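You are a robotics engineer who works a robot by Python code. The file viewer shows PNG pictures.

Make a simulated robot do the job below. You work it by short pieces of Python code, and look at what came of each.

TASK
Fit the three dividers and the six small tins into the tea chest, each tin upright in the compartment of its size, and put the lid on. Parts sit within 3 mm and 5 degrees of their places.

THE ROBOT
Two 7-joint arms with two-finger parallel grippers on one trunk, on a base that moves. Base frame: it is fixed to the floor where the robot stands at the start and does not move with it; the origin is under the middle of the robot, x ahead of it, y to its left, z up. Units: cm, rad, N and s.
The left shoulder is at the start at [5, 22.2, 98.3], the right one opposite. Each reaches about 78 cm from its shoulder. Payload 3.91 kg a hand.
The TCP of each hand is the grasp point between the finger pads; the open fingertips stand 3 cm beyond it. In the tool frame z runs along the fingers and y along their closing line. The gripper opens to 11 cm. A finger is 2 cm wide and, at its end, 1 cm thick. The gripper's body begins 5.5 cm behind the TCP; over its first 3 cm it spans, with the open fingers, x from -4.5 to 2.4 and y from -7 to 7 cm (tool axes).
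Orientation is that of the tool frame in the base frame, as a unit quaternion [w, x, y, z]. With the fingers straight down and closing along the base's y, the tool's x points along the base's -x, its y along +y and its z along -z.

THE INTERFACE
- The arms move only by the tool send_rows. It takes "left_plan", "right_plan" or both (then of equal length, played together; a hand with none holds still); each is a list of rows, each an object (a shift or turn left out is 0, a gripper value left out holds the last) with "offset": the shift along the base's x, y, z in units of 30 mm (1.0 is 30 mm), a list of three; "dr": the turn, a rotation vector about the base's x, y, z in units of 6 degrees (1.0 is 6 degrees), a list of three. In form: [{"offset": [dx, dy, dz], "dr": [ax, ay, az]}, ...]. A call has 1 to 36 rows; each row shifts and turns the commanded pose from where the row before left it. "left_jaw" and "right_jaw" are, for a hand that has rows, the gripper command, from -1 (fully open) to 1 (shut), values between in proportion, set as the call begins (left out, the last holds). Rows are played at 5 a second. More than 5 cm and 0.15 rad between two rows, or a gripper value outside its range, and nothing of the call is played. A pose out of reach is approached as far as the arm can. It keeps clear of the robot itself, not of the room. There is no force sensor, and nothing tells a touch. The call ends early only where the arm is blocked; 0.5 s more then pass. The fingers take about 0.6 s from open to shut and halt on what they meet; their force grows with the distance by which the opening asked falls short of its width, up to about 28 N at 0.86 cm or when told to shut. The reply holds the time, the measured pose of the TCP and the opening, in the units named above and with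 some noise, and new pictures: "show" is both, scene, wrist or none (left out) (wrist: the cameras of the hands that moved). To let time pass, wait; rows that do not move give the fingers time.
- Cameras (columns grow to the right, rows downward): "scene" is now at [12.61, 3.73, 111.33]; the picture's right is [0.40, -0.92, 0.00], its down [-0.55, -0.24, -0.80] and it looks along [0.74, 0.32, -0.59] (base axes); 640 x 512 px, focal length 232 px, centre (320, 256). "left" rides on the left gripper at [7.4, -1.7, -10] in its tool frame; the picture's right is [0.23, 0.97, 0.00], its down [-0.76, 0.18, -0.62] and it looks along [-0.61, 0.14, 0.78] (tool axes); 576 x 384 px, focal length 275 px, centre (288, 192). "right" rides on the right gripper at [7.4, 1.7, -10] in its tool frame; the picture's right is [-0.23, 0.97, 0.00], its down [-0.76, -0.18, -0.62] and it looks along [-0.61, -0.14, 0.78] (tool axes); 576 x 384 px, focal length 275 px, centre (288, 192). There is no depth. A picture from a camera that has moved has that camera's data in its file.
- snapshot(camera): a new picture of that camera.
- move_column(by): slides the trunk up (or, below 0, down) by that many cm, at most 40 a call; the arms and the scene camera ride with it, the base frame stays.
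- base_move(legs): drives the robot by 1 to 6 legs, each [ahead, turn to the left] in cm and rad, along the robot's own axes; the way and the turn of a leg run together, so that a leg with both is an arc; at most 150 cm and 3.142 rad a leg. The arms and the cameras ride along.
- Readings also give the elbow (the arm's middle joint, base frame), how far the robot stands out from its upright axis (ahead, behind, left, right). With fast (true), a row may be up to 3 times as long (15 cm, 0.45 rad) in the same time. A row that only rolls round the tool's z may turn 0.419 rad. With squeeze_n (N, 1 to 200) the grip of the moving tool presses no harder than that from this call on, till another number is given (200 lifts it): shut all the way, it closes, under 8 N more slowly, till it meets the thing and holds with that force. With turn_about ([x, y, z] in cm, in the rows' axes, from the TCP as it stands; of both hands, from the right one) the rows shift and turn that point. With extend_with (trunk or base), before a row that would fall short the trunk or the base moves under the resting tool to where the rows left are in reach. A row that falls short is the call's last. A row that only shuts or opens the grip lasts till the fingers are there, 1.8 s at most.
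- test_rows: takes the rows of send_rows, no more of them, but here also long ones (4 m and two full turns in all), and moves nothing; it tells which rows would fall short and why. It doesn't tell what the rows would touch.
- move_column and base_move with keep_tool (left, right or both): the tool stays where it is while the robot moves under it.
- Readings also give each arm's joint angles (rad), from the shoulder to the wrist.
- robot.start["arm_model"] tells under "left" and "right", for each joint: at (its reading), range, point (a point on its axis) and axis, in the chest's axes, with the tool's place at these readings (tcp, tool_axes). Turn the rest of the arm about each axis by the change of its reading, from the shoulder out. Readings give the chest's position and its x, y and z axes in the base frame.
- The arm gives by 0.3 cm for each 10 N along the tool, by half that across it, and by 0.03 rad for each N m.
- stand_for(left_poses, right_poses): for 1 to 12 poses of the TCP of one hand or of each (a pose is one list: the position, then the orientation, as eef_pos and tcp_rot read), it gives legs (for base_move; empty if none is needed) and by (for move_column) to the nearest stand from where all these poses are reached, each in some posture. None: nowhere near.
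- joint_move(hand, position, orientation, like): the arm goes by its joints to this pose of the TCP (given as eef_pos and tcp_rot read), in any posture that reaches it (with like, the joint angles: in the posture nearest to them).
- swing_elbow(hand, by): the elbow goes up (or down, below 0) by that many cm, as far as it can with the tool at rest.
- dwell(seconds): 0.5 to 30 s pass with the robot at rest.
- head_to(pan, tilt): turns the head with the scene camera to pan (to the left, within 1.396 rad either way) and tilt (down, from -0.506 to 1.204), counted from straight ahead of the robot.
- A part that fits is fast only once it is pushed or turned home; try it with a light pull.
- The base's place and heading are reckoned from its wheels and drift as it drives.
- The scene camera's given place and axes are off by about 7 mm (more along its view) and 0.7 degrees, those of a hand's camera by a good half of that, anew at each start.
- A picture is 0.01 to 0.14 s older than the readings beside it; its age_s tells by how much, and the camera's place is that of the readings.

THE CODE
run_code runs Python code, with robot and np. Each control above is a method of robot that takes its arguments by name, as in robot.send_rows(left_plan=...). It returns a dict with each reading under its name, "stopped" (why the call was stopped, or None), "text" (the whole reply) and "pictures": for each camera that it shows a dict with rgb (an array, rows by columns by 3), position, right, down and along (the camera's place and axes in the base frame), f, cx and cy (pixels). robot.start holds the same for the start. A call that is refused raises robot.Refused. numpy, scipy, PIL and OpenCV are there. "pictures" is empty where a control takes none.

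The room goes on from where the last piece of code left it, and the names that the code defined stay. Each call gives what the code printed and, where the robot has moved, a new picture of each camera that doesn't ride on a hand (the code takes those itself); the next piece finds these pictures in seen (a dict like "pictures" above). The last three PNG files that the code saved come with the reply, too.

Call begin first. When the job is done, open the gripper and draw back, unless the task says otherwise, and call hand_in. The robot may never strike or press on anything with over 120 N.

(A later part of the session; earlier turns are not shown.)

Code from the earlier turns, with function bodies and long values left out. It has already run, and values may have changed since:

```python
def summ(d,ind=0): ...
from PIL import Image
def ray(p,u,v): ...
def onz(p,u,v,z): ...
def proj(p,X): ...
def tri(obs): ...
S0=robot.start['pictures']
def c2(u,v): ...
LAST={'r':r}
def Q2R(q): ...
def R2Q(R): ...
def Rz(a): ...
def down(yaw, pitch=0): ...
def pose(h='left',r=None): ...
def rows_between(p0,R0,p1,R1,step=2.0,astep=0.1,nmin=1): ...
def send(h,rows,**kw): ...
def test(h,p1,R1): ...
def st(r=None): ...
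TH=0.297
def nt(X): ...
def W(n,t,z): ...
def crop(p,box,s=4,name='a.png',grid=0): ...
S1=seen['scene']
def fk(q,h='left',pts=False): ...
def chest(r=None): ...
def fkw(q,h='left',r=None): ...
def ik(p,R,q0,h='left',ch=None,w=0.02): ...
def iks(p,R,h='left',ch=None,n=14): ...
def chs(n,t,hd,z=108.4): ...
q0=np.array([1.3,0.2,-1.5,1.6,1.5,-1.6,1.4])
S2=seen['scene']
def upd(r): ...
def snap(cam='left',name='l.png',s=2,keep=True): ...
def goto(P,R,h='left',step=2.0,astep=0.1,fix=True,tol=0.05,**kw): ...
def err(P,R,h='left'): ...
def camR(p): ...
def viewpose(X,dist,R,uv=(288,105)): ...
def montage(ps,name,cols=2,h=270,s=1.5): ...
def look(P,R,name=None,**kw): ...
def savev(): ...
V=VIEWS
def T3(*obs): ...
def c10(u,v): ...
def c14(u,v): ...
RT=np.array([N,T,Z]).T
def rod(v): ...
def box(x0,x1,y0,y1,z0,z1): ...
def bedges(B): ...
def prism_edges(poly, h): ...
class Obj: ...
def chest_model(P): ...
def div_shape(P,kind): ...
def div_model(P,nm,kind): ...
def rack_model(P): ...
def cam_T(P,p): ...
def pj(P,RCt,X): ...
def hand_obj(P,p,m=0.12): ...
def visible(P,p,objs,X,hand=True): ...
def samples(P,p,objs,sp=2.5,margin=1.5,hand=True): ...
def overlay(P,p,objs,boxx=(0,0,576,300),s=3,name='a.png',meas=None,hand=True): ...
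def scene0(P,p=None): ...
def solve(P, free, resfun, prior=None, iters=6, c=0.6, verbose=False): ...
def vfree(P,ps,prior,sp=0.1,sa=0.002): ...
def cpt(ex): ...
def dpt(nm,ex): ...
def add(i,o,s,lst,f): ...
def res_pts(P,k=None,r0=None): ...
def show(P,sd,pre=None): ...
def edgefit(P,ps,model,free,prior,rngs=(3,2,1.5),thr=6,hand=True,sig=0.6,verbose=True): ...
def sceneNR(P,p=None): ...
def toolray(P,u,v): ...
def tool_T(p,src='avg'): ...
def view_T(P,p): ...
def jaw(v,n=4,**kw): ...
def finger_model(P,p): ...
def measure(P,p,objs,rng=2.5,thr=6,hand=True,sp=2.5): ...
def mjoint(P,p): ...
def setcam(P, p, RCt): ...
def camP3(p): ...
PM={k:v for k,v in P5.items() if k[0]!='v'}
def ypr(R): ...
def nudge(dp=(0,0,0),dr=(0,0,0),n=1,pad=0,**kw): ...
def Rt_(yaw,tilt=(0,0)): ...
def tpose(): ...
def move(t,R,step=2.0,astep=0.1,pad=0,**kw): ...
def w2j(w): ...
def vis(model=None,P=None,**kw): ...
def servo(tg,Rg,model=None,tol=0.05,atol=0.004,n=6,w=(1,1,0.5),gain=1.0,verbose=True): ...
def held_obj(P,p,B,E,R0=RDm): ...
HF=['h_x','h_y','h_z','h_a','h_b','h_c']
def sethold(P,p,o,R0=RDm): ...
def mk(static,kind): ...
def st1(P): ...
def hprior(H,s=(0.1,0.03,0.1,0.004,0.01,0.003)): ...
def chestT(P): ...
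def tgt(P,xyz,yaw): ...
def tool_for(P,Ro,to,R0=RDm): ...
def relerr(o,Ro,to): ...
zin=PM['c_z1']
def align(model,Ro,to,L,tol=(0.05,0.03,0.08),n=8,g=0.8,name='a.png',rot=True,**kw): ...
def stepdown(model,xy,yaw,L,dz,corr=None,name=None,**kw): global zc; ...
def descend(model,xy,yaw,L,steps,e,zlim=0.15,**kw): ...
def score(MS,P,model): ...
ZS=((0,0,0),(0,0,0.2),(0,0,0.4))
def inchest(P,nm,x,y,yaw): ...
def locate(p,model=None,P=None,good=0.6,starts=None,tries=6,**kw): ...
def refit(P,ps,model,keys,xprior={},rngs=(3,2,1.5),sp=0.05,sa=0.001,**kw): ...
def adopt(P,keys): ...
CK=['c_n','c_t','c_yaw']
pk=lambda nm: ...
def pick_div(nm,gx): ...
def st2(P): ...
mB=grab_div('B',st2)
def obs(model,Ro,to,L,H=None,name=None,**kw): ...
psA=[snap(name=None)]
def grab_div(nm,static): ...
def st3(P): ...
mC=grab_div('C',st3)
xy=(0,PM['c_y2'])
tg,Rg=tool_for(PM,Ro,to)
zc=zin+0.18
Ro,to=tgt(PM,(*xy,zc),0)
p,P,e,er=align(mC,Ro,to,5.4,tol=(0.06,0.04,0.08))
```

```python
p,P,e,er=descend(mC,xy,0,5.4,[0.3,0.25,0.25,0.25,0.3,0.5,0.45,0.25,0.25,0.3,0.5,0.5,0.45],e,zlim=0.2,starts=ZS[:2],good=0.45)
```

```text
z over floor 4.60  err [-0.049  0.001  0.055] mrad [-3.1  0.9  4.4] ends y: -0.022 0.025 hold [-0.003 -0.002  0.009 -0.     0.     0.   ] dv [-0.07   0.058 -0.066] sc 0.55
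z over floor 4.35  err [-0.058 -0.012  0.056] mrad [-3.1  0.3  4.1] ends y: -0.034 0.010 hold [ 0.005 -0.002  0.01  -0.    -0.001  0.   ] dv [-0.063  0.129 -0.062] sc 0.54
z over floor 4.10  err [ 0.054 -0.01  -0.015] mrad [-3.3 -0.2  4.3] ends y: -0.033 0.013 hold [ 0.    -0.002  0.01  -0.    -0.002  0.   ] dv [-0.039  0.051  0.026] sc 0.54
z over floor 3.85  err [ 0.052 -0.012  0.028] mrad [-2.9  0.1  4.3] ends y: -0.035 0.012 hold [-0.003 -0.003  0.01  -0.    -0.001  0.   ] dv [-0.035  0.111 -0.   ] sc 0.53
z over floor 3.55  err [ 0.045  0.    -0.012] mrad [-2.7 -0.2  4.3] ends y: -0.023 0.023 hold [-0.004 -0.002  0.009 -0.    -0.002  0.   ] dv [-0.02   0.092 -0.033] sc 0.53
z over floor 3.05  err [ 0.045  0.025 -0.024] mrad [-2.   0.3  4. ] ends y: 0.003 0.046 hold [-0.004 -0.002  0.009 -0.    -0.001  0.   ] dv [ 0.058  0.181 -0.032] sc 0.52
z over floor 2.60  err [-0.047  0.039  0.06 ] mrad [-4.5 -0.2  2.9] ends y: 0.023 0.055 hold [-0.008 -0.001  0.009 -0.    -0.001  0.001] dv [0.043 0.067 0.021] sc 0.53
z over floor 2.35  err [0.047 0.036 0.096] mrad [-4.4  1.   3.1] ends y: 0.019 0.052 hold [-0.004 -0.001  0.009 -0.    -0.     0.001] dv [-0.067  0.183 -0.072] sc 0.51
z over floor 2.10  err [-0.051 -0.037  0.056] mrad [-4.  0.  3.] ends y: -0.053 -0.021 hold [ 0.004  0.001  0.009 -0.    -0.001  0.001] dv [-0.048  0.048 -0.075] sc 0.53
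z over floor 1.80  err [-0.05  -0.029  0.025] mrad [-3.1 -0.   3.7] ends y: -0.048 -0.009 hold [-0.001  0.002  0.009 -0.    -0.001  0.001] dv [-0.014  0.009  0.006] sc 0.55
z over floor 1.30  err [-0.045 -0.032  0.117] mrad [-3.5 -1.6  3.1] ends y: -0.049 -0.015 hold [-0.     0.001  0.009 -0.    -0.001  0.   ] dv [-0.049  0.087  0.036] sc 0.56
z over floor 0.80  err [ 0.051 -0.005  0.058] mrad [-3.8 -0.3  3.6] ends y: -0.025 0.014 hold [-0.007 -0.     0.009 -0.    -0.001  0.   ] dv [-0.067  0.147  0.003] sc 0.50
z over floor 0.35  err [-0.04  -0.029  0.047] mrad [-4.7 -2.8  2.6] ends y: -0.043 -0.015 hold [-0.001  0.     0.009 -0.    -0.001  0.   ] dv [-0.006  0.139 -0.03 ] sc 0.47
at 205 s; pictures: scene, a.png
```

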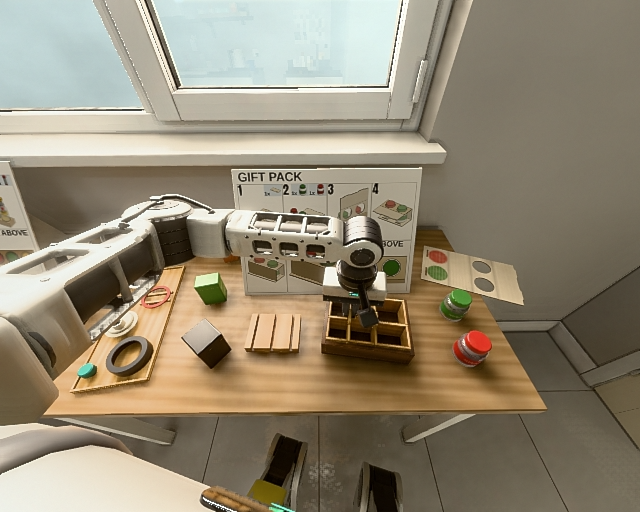

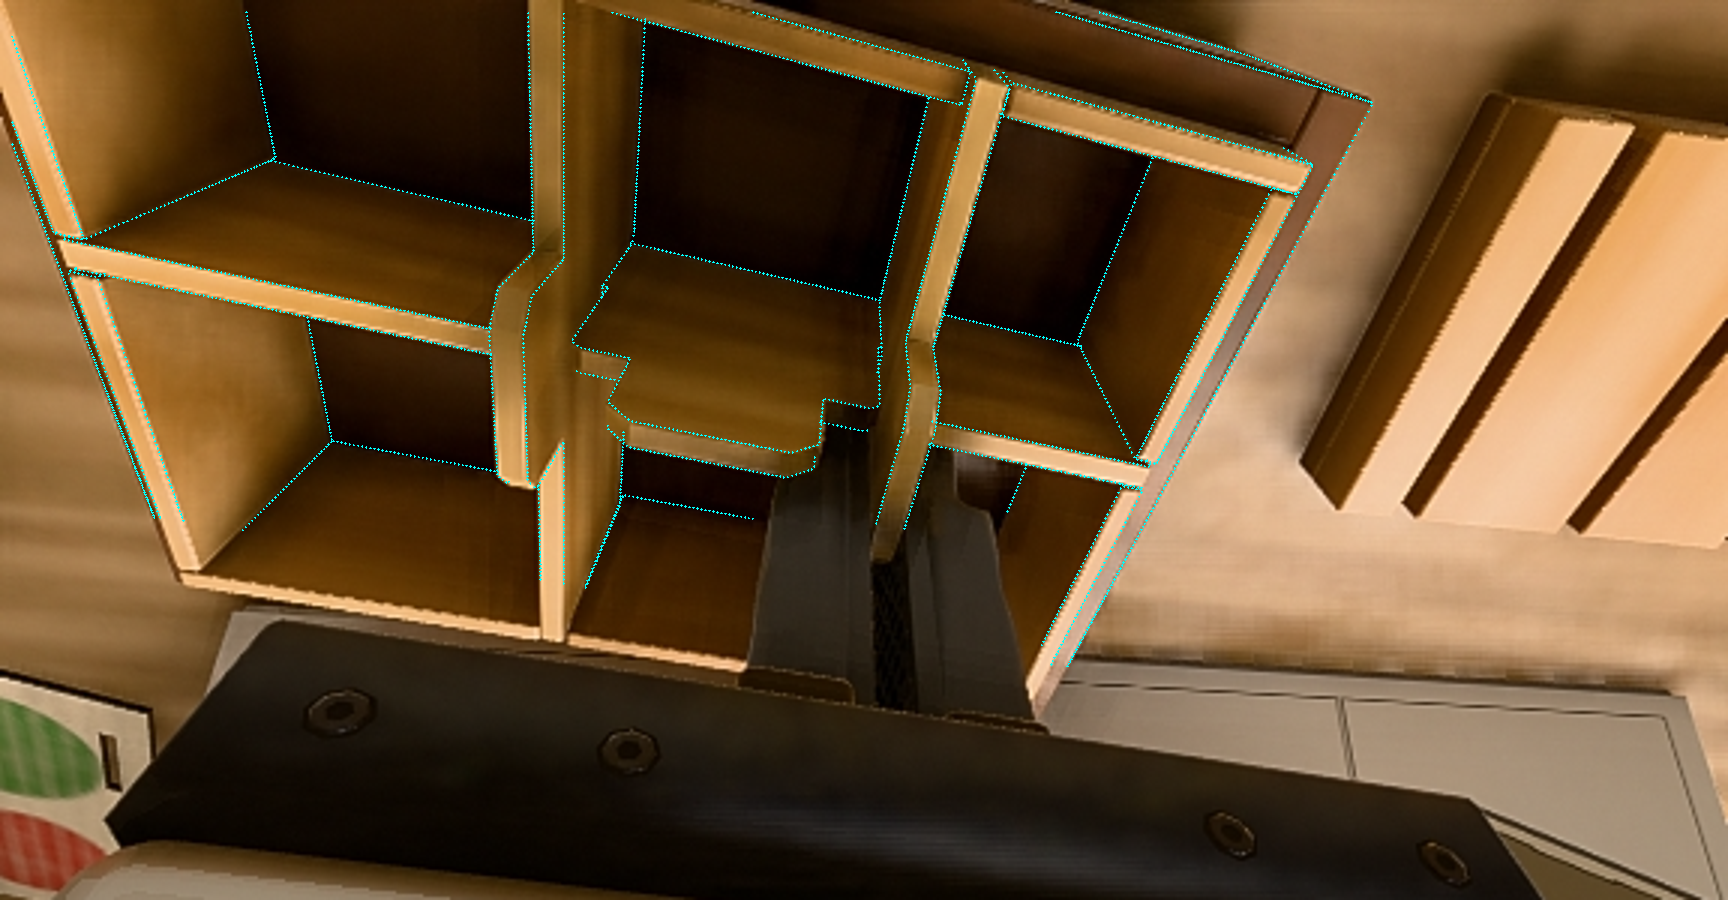

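```python
for dz in (0.3,0.2,0.15):
    p,P,e,er=stepdown(mC,xy,0,5.4,dz,corr=-0.5*e,starts=ZS[:2],good=0.45); hh=e[2]+zc-PM['c_z0'];print('   height',hh)
assert hh<0.12
nudge((0,0,0.2),pad=1); print(jaw(w2j(1.6),n=5)); nudge((0,0,3),n=4); nudge((0,0,7),n=4,pad=1)
inchest(PM,'C',0,PM['c_y2'],0)
def full(P,p=None): return [chest_model(P),div_model(P,'A','L'),div_model(P,'B','S'),div_model(P,'C','S')]
jaw(-1)
psA=[]
for tt,yaw,pitch in [((71.5,-17,93),-1.715,0),((73,-18,92),-0.5,-0.25),((70,-17,93),0.1,0)]:
    move(tt,RT.T@down(TH+yaw,pitch).as_matrix(),pad=2); p=snap(name=None); psA.append(p)
P=refit(PM,psA,full,CK+pk('A')+pk('B')+pk('C'))
print(relerr(div_model(P,'A','L'),*tgt(P,(P['c_x1'],0,P['c_z0']),-np.pi/2)),relerr(div_model(P,'B','S'),*tgt(P,(0,P['c_y1'],P['c_z0']),0)),relerr(div_model(P,'C','S'),*tgt(P,(0,P['c_y2'],P['c_z0']),0)))
overlay(P,psA[1],full(P),name='b.png'); savev()
```

```text
z over floor 0.05  err [ 0.049 -0.013  0.035] mrad [-4.9 -1.1  2.4] ends y: -0.026 -0.000 hold [-0.006  0.001  0.009 -0.001 -0.001  0.   ] dv [ 0.009  0.051 -0.021] sc 0.46
   height 0.08983081012369609
z over floor -0.15  err [0.001 0.018 0.227] mrad [-4.6 -0.8  2.7] ends y: 0.003 0.033 hold [-0.013  0.002  0.009 -0.001 -0.     0.   ] dv [-0.03   0.033 -0.063] sc 0.46
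   height 0.0821433427120849
z over floor -0.30  err [-0.001  0.014  0.375] mrad [-4.5 -0.7  2.3] ends y: 0.001 0.026 hold [-0.011  0.001  0.009 -0.001 -0.     0.001] dv [-0.029  0.027 -0.061] sc 0.46
   height 0.079540316234191
1.64
rng 3 n 3391 of 3912 med|r| 0.119 inl 0.93
rng 2 n 3397 of 3931 med|r| 0.113 inl 0.95
rng 1.5 n 3387 of 3930 med|r| 0.112 inl 0.96
c_n=71.466(0.029), c_t=-18.433(0.030), c_yaw=-0.145(0.001), A_n=70.868(0.030), A_t=-18.342(0.044), A_z=77.077(0.023), A_yaw=-1.720(0.001), B_n=71.162(0.042), B_t=-19.982(0.030), B_z=77.102(0.021), B_yaw=-0.145(0.001), C_n=71.958(0.038), C_t=-14.710(0.030), C_z=77.109(0.018), C_yaw=-0.141(0.001)
scores [np.float64(0.69), np.float64(0.73), np.float64(0.64)]
(array([-0.004, -0.001, -0.004]), array([ 0.   ,  0.   , -0.004])) (array([-0.077, -0.027,  0.021]), array([0., 0., 0.])) (array([-0.05 ,  0.008,  0.028]), array([0.   , 0.   , 0.004]))
at 222 s; pictures: scene, b.png
```

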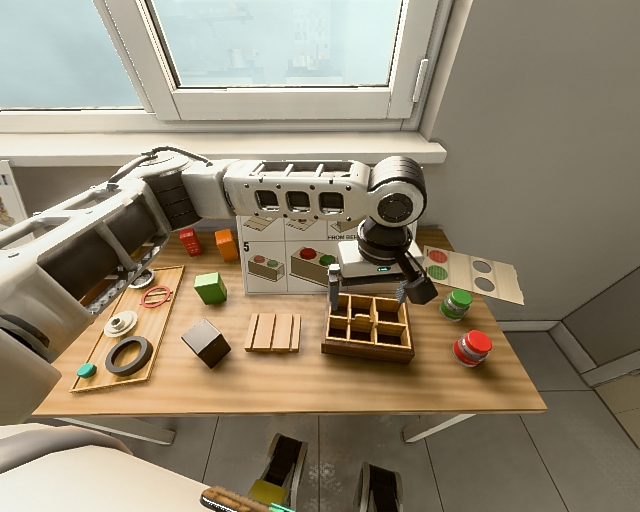

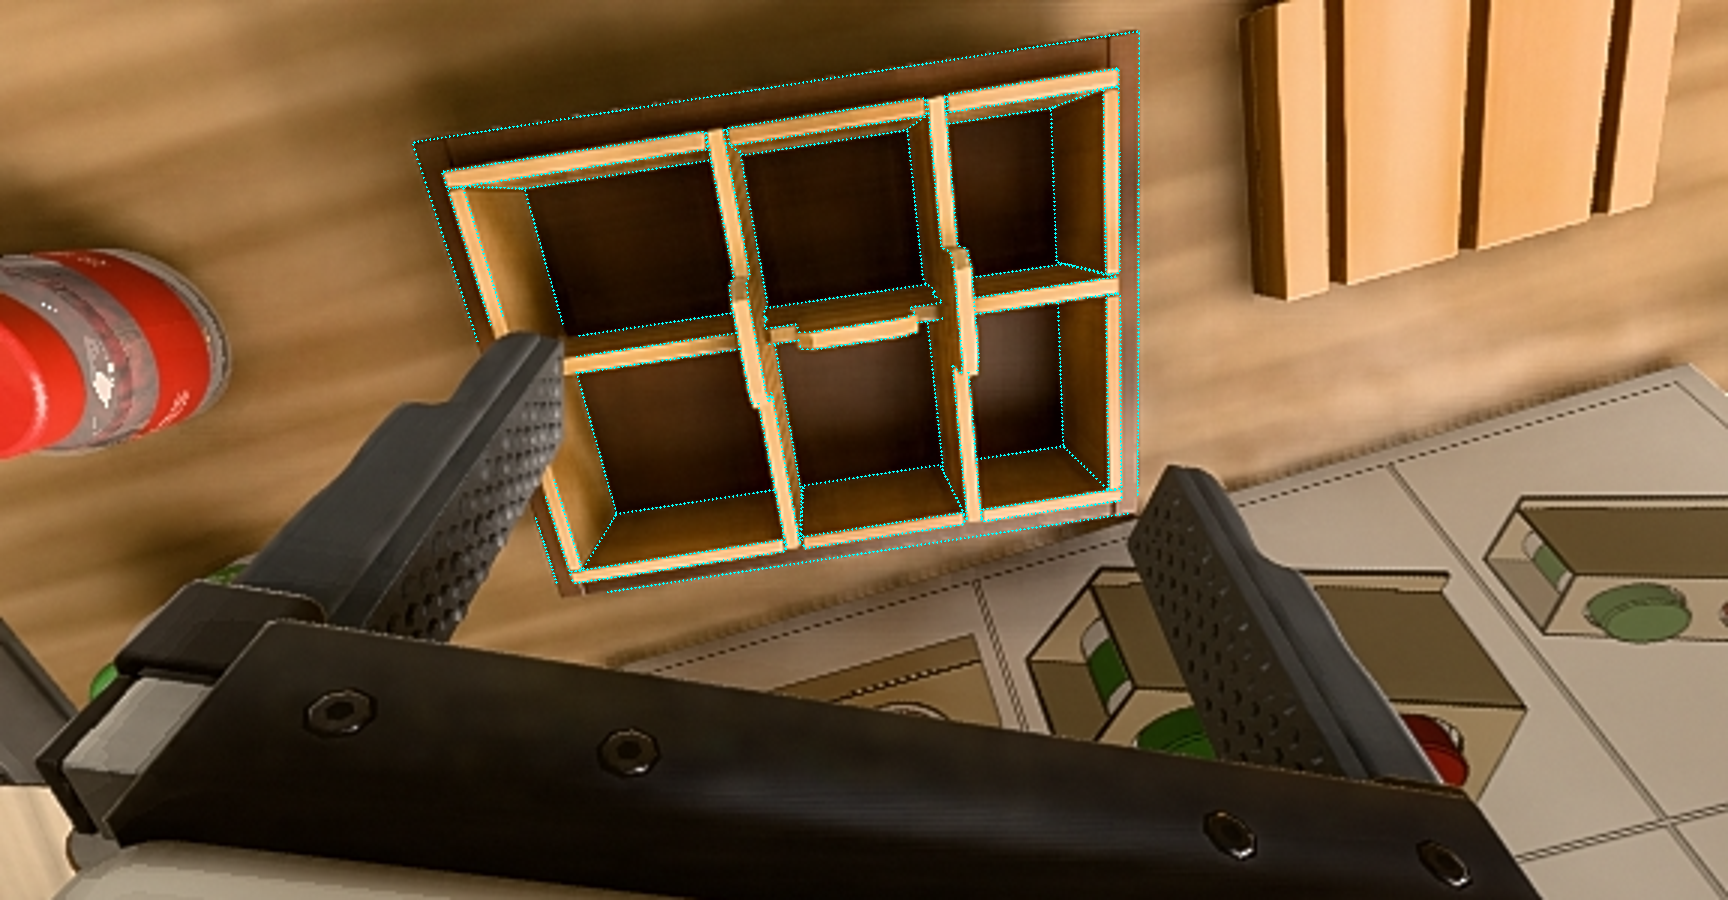

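```python
adopt(P,CK+pk('A')+pk('B')+pk('C'))
print('sill',nt(tri([(S1,548,137),(S2,446,151),(S0['scene'],475,122)])[0]),tri([(S1,548,137),(S2,446,151),(S0['scene'],475,122)])[1])
print('coldbrew board foot',nt(onz(S2,49,279,76.3)),'table back',nt(onz(S2,180,229,76.3)))
for nm,uv in dict(yellow=(123,233),red=(189,232),orange=(224,234),green=(208,281),blue=(12,328),black=(200,333),knob=(65,278)).items(): print(nm,nt(onz(S2,*uv,83)))
plan=[]
for X,dist,yaw,pitch in [((69,13,80),25,0.5,0),((72,13,80),27,-1.0,0),((84,15,80),26,-0.3,0),((88,17,80),27,0.6,0.1),((96,20,80),28,-0.2,0.25),((96,22,80),27,0.7,0.25),((96,24,80),28,-0.9,0.3),((97,42,80),30,0.2,0.45),((95,43,80),30,0.9,0.4),((84,46,78),28,0.6,0.1),((83,47,78),28,-0.3,0.1),((69,50,80),25,0,0),((69,50,80),25,1.3,0),((70,49,80),26,-1.0,0)]:
    R=down(TH+yaw,pitch);P_=viewpose(W(*X),dist,R); q,e,m=ik(P_,R,q0); c,Rc=chest(); pts=fk(q,'left',True)[2]
    print(nt(P_),yaw,pitch,np.round(q,2),'%.2f %.2f'%(e,m),'elbow',np.round(nt(c+Rc@pts[3]))); plan.append((P_,R))
```

```text
sill [105.349 -40.946 101.577] [[-1.2, -0.8], [1.0, 0.5], [0.0, 0.1]]
coldbrew board foot [86.827 63.119 76.3  ] table back [107.326  36.725  76.3  ]
yellow [97.499 45.65  83.   ]
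red [97.634 27.44  83.   ]
orange [96.611 17.416 83.   ]
green [80.158 16.581 83.   ]
blue [69.258 50.768 83.   ]
black [67.639 14.102 83.   ]
knob [81.573 49.788 83.   ]
[68.062 11.975 93.242] 0.5 0 [ 1.81  1.41 -1.87  2.48  1.55 -1.51  1.83] 0.00 0.03 elbow [ 59.  39. 114.]
[70.397 14.361 95.11 ] -1.0 0 [ 1.75  1.48 -1.72  2.39  1.61 -1.58  0.18] 0.00 0.12 elbow [ 58.  40. 114.]
[82.254 14.984 94.176] -0.3 0 [ 1.64  1.25 -1.65  1.91  1.59 -1.55  0.63] 0.00 0.46 elbow [ 63.  37. 114.]
[85.45  14.512 94.833] 0.6 0.1 [ 1.64  1.18 -1.64  1.84  1.5  -1.56  1.53] 0.00 0.45 elbow [ 65.  35. 114.]
[89.731 20.561 94.961] -0.2 0.25 [ 1.56  1.33 -1.55  1.74  1.45 -1.36  0.49] 0.00 0.65 elbow [ 62.  38. 113.]
[92.046 17.867 94.142] 0.7 0.25 [ 1.6   1.1  -1.62  1.62  1.33 -1.52  1.5 ] 0.00 0.49 elbow [ 67.  34. 113.]
[91.106 29.048 94.629] -0.9 0.3 [ 1.53  1.41 -1.53  1.42  1.74 -1.32 -0.65] 0.00 0.68 elbow [ 59.  39. 113.]
[86.838 39.063 94.798] 0.2 0.45 [ 1.8   1.74 -1.8   1.71  1.33 -1.17  0.49] 0.00 0.76 elbow [ 50.  42. 112.]
[89.587 34.796 95.306] 0.9 0.4 [ 1.78  1.45 -1.82  1.64  1.2  -1.45  1.39] 0.00 0.55 elbow [ 58.  40. 114.]
[81.133 43.196 93.728] 0.6 0.1 [ 1.92  1.73 -1.88  1.53  1.45 -1.53  0.68] 0.00 0.48 elbow [ 51.  42. 112.]
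[79.021 47.503 93.728] -0.3 0.1 [ 2.14  1.81 -1.98  1.4   1.46 -1.59 -0.43] 0.00 0.41 elbow [ 49.  42. 110.]
[67.686 49.55  93.242] 0 0 [ 1.72  2.09 -1.66  1.64  1.5  -1.62 -0.19] 0.00 0.39 elbow [ 40.  42. 111.]
[69.082 48.613 93.242] 1.3 0 [ 1.81  2.06 -1.7   1.64  1.47 -1.65  1.15] 0.00 0.35 elbow [ 41.  42. 110.]
[68.654 50.112 94.176] -1.0 0 [ 1.89  2.06 -1.7   1.59  1.42 -1.72 -1.21] 0.00 0.28 elbow [ 41.  42. 109.]
at 222 s; pictures: none, as the robot has not moved
```

```python
def safelook(P,R,**kw):
    tx=test('left',P,R)['text']
    if 'every row' not in tx: print('SKIP',tx); return None
    goto(P,R); upd(robot.dwell(seconds=0.5)); p=snap(name=None); print(p['id'],np.round(err(P,R)[0],2),LAST['r']['left_joint angles'],np.round(nt(LAST['r']['left_elbow']))); return p
goto(W(72,-2,96),down(TH))
psT=[]
for i,d in [(0,(2,0,1)),(1,(1,0,0)),(2,(0,2,1)),(3,(-1,4,2)),(5,(-1,5,1)),(4,(0,1,0)),(6,(0,0,0))]:
    p=safelook(plan[i][0]+W(*d),plan[i][1])
    if p is not None: psT.append(p)
montage(psT,'m.png')
```

```text
127 [0.17 0.04 0.01] [1.346, 1.381, -1.339, 2.393, 1.553, -1.616, 1.766] [ 60.  39. 112.]
128 [ 0.12 -0.07  0.16] [1.306, 1.454, -1.26, 2.347, 1.585, -1.625, 0.155] [ 58.  40. 113.]
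129 [-0.05  0.02 -0.01] [1.368, 1.299, -1.321, 1.906, 1.536, -1.637, 0.559] [ 62.  38. 112.]
130 [-0.09  0.04 -0.08] [1.365, 1.292, -1.264, 1.874, 1.45, -1.674, 1.433] [ 62.  38. 112.]
131 [ 0.01 -0.    0.08] [1.393, 1.225, -1.346, 1.641, 1.269, -1.583, 1.356] [ 64.  36. 112.]
132 [ 0.16  0.01 -0.04] [1.33, 1.34, -1.299, 1.728, 1.417, -1.391, 0.454] [ 61.  38. 112.]
133 [-0.08  0.07  0.01] [1.271, 1.405, -1.244, 1.415, 1.705, -1.349, -0.653] [ 59.  39. 112.]
at 242 s; pictures: scene, m.png
```

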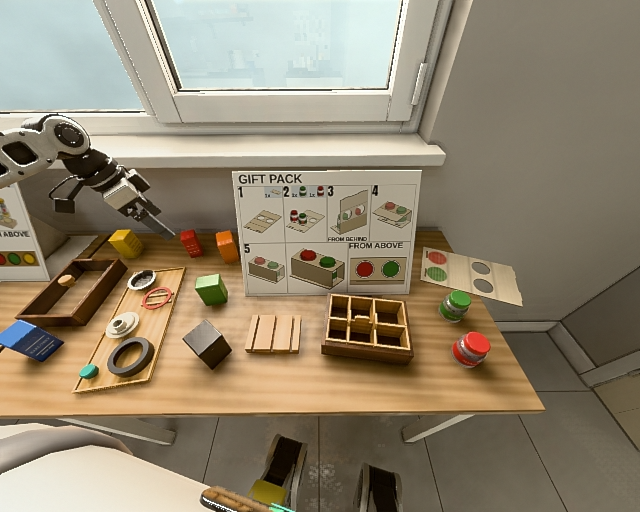

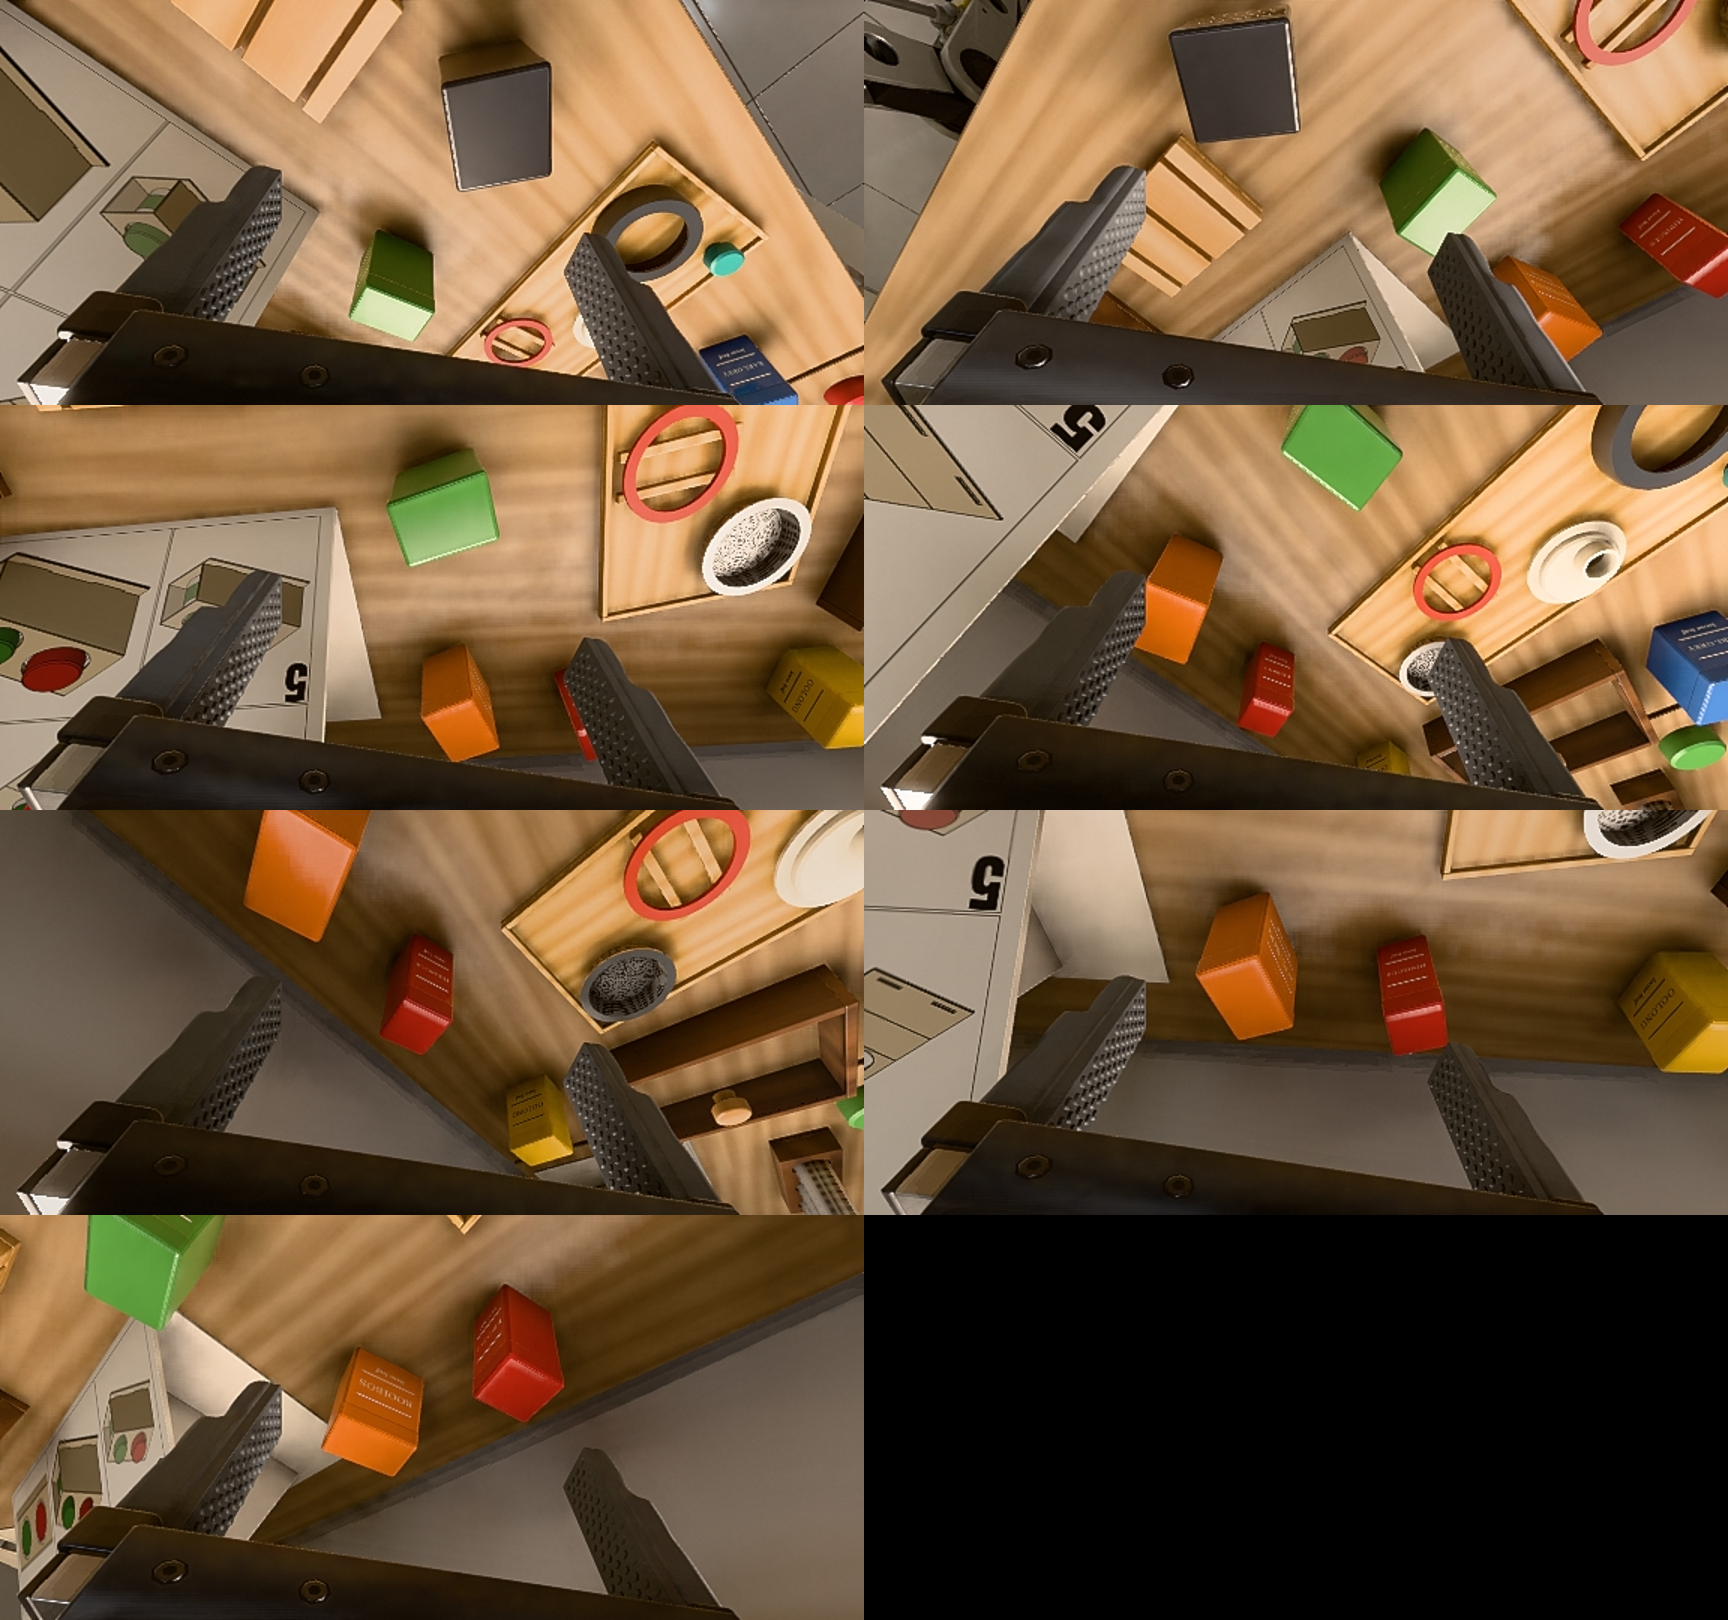

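```python
psU=[]
for i,d in [(8,(2,2,-1)),(7,(3,2,-1)),(9,(0,0,0)),(10,(0,0,0)),(11,(0,0,0)),(12,(0,0,0)),(13,(0,0,0))]:
    p=safelook(plan[i][0]+W(*d),plan[i][1])
    if p is not None: psU.append(p)
montage(psU,'m.png'); savev()
```

```text
134 [-0.08  0.01 -0.1 ] [1.267, 1.4, -1.285, 1.497, 1.138, -1.442, 1.279] [ 59.  39. 112.]
135 [-0.04  0.06 -0.09] [1.175, 1.637, -1.3, 1.517, 1.433, -1.028, 0.41] [ 53.  42. 114.]
136 [-0.05 -0.08  0.15] [1.147, 1.73, -1.258, 1.531, 1.576, -1.386, 0.681] [ 51.  42. 116.]
137 [ 0.09  0.05 -0.19] [1.114, 1.792, -1.272, 1.389, 1.738, -1.349, -0.44] [ 49.  42. 116.]
138 [ 0.17 -0.02  0.18] [1.065, 2.096, -1.403, 1.63, 1.808, -1.292, -0.215] [ 41.  42. 120.]
139 [-0.09 -0.03 -0.02] [0.958, 2.077, -1.344, 1.637, 1.845, -1.241, 1.108] [ 43.  42. 121.]
140 [ 0.05  0.09 -0.02] [1.129, 2.065, -1.395, 1.576, 1.782, -1.358, -1.229] [ 42.  42. 119.]
at 265 s; pictures: scene, m.png
```

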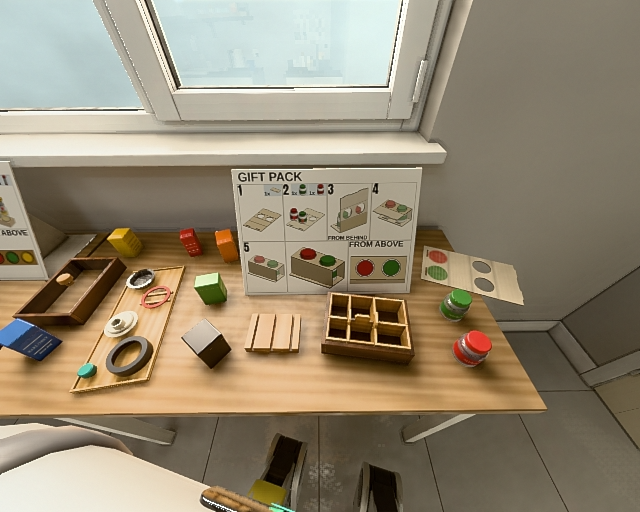

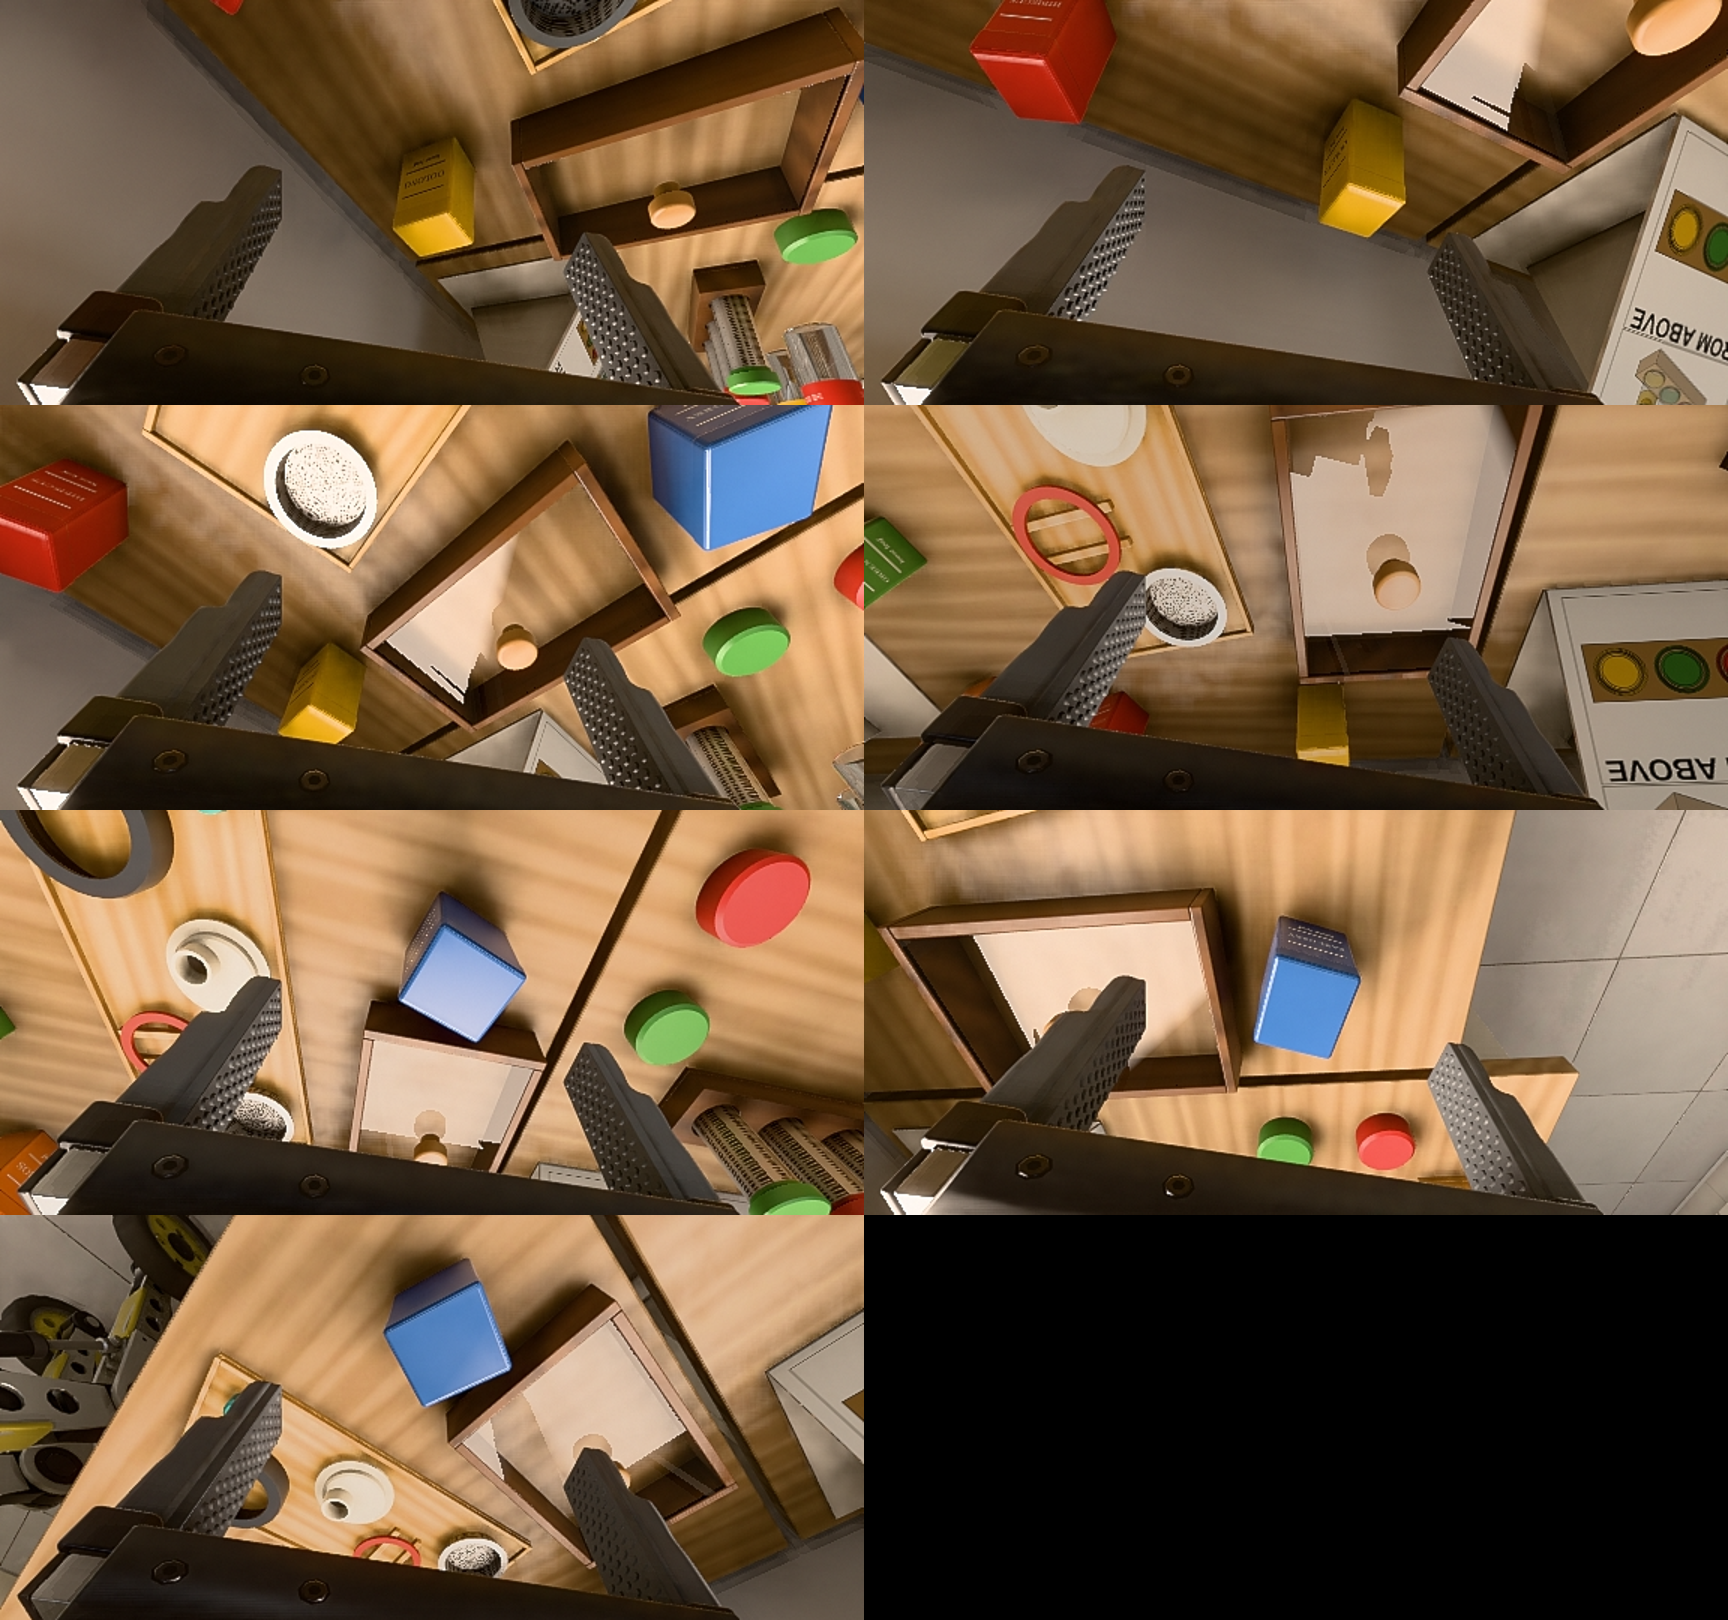

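```python
def rbox_edges(hx,hy,h,r,Cl):
    # silhouette lines of a rounded box (local frame, z from 0 to h) seen from Cl
    half=np.array([hx-r,hy-r,h/2-r]);c0=np.array([0,0,h/2]);E=[];M=[]
    for ax in range(3):
        a,b=[k for k in range(3) if k!=ax]
        for sa in(-1,1):
            for sb in(-1,1):
                P0=c0.copy();P0[a]+=sa*half[a];P0[b]+=sb*half[b]
                v=np.array([Cl[a]-P0[a],Cl[b]-P0[b]]);D=np.hypot(*v);u=v/D;w=np.array([-u[1],u[0]])
                if w@[sa,sb]<0: w=-w
                cs=min(r/D,1);n=u*cs+w*np.sqrt(1-cs*cs)
                Q=P0.copy();Q[a]+=r*n[0];Q[b]+=r*n[1];d=np.zeros(3);d[ax]=half[ax]-0.1
                E.append([Q-d,Q+d]);M.append(n[0]*sa>0.03 and n[1]*sb>0.03)
    return np.array(E),np.array(M)
def tin_obj(P,p,nm,R,t):
    hx,hy,h,r=P[nm+'_hx'],P[nm+'_hy'],P['T_h'],P['T_r']
    E,M=rbox_edges(hx,hy,h,r,R.T@(cam_T(P,p)[1]-t)); k=r*0.45
    o=Obj(R,t,[box(-hx+k,hx-k,-hy+k,hy-k,k,h-k)],E); o.mask=M; return o
def tin_model(P,p,nm):
    return tin_obj(P,p,nm,rod([P.get(nm+'_rx',0),P.get(nm+'_ry',0),0])@rod([0,0,P[nm+'_yaw']]),np.array([P[nm+'_n'],P[nm+'_t'],P.get(nm+'_z',P['T_z'])]))
def samples(P,p,objs,sp=2.5,margin=1.5,hand=True):
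    E=np.concatenate([o.edges() for o in objs]);Mk=np.concatenate([getattr(o,'mask',np.ones(len(o.E),bool)) for o in objs]);RCt=cam_T(P,p);U=pj(P,RCt,E)
    dep=((E-RCt[1])@RCt[0])[...,2]
    L=np.clip(np.linalg.norm(U[:,1]-U[:,0],axis=1),0,600);ei=[];ss=[]
    for i in np.where((L>2*margin+0.5)&Mk&(dep.min(1)>1))[0]:
        n=max(1,int((L[i]-2*margin)/sp)); s=(margin+(np.arange(n)+.5)/n*(L[i]-2*margin))/L[i]; ei+= [i]*n; ss+=list(s)
    if not ei: return np.zeros(0,int),np.zeros(0),np.zeros((0,2)),np.zeros((0,2))
    ei=np.array(ei);ss=np.array(ss);X=E[ei,0]+ss[:,None]*(E[ei,1]-E[ei,0])
    ok,uv=visible(P,p,objs,X,hand); d=U[ei,1]-U[ei,0];d/=np.linalg.norm(d,axis=1)[:,None]
    return ei[ok],ss[ok],uv[ok],d[ok]
def backz(P,p,u,v,z):
    R,c=cam_T(P,p);d=R@np.array([(u-288)/274.7,(v-192)/274.7,1]);return c+d*(z-c[2])/d[2]
TINS=['black','green','orange','red','yellow','blue']
picks=dict(black=(127,(0,0),[(441,82),(549,62),(551,174),(458,190)]),green=(129,(0,405),[(388,505),(485,470),(499,536),(408,566)]),orange=(132,(864,810),[(1196,975),(1256,955),(1293,1027),(1240,1039)]),red=(133,(0,1215),[(474,1383),(508,1346),(563,1384),(527,1421)]),yellow=(135,(864,0),[(1319,217),(1354,182),(1406,207),(1369,237)]),blue=(140,(0,1215),[(384,1331),(478,1283),(512,1368),(424,1407)]))
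PM.update(T_h=7.0,T_r=0.2,T_z=76.3)
for nm,(i,o,c) in picks.items():
    X=np.array([backz(PM,V[i],(u-o[0])/1.5,(v-o[1])/1.5,83.15) for u,v in c])
    a=(X[1]-X[0]+X[2]-X[3])/2;b=(X[3]-X[0]+X[2]-X[1])/2
    if np.linalg.norm(a)<np.linalg.norm(b): a,b=b,a
    yaw=(np.arctan2(a[1],a[0])+np.pi/2)%np.pi-np.pi/2
    PM.update({nm+'_n':X.mean(0)[0],nm+'_t':X.mean(0)[1],nm+'_yaw':yaw,nm+'_hx':np.linalg.norm(a)/2+0.05,nm+'_hy':np.linalg.norm(b)/2+0.05})
    print(nm,X.mean(0),'%.2f x %.2f yaw %.2f'%(np.linalg.norm(a),np.linalg.norm(b),yaw))
def mtins(P,p): return [tin_model(P,p,nm) for nm in TINS]
mtins.perview=True
def ovs(P,ps,model,name='m.png',s=1.5,cols=2,boxx=(0,0,576,270)):
    ims=[overlay(P,p,model(P,p),boxx,s,None) for p in ps];w,hh=ims[0].size; rows=(len(ims)+cols-1)//cols
    M=Image.new('RGB',(w*cols,hh*rows))
    for i,im in enumerate(ims): M.paste(im,((i%cols)*w,(i//cols)*hh))
    M.save(name)
ps=psT+psU+[V[i] for i in (11,12,13,15,19)]
P=refit(PM,ps,mtins,['T_h','T_r','T_z']+[nm+'_'+k for nm in TINS for k in 'n t yaw hx hy'.split()],xprior={'T_z':(76.3,0.05),'T_r':(0.2,0.05)},rngs=(5,4,3,2,1.5),thr=5)
for nm in TINS: print(nm,'%.2f x %.2f'%(2*P[nm+'_hx'],2*P[nm+'_hy']))
ovs(P,[V[i] for i in (127,129,132,133,134,138,139,140)],mtins)
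```

```text
black [67.401 14.145 83.15 ] 5.66 x 5.16 yaw 0.91
green [80.936 17.661 83.15 ] 5.16 x 3.34 yaw -1.33
orange [96.544 17.909 83.15 ] 5.59 x 3.90 yaw 0.39
red [97.717 28.871 83.15 ] 4.37 x 3.16 yaw 0.26
yellow [98.381 48.255 83.15 ] 4.17 x 4.13 yaw -0.05
blue [68.772 51.142 83.15 ] 5.12 x 4.55 yaw 1.24
rng 5 n 2622 of 2710 med|r| 0.163 inl 0.85
rng 4 n 2618 of 2689 med|r| 0.152 inl 0.89
rng 3 n 2631 of 2716 med|r| 0.146 inl 0.90
rng 2 n 2619 of 2712 med|r| 0.131 inl 0.91
rng 1.5 n 2609 of 2704 med|r| 0.127 inl 0.92
T_h=7.505(0.018), T_r=0.301(0.022), T_z=76.114(0.023), black_n=67.403(0.015), black_t=14.159(0.017), black_yaw=0.903(0.002), black_hx=2.837(0.009), black_hy=2.596(0.006), green_n=80.952(0.016), green_t=17.607(0.015), green_yaw=-1.347(0.004), green_hx=2.611(0.007), green_hy=1.721(0.008), orange_n=96.273(0.023), orange_t=17.931(0.016), orange_yaw=0.375(0.003), orange_hx=2.864(0.010), orange_hy=2.025(0.006), red_n=97.900(0.024), red_t=28.758(0.017), red_yaw=0.388(0.005), red_hx=2.013(0.011), red_hy=1.764(0.008), yellow_n=98.146(0.026), yellow_t=47.914(0.027), yellow_yaw=0.035(0.007), yellow_hx=2.302(0.011), yellow_hy=2.006(0.012), blue_n=68.755(0.018), blue_t=51.175(0.025), blue_yaw=1.243(0.003), blue_hx=2.597(0.009), blue_hy=2.309(0.007)
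scores [np.float64(0.68), np.float64(0.65), np.float64(0.59), np.float64(0.59), np.float64(0.51), np.float64(0.61), np.float64(0.59), np.float64(0.62), np.float64(0.61), np.float64(0.69), np.float64(0.7), np.float64(0.63), np.float64(0.79), np.float64(0.67), np.float64(0.67), np.float64(0.74), np.float64(0.8), np.float64(0.82), np.float64(0.79)]
black 5.67 x 5.19
green 5.22 x 3.44
orange 5.73 x 4.05
red 4.03 x 3.53
yellow 4.60 x 4.01
blue 5.19 x 4.62
at 265 s; pictures: m.png
```

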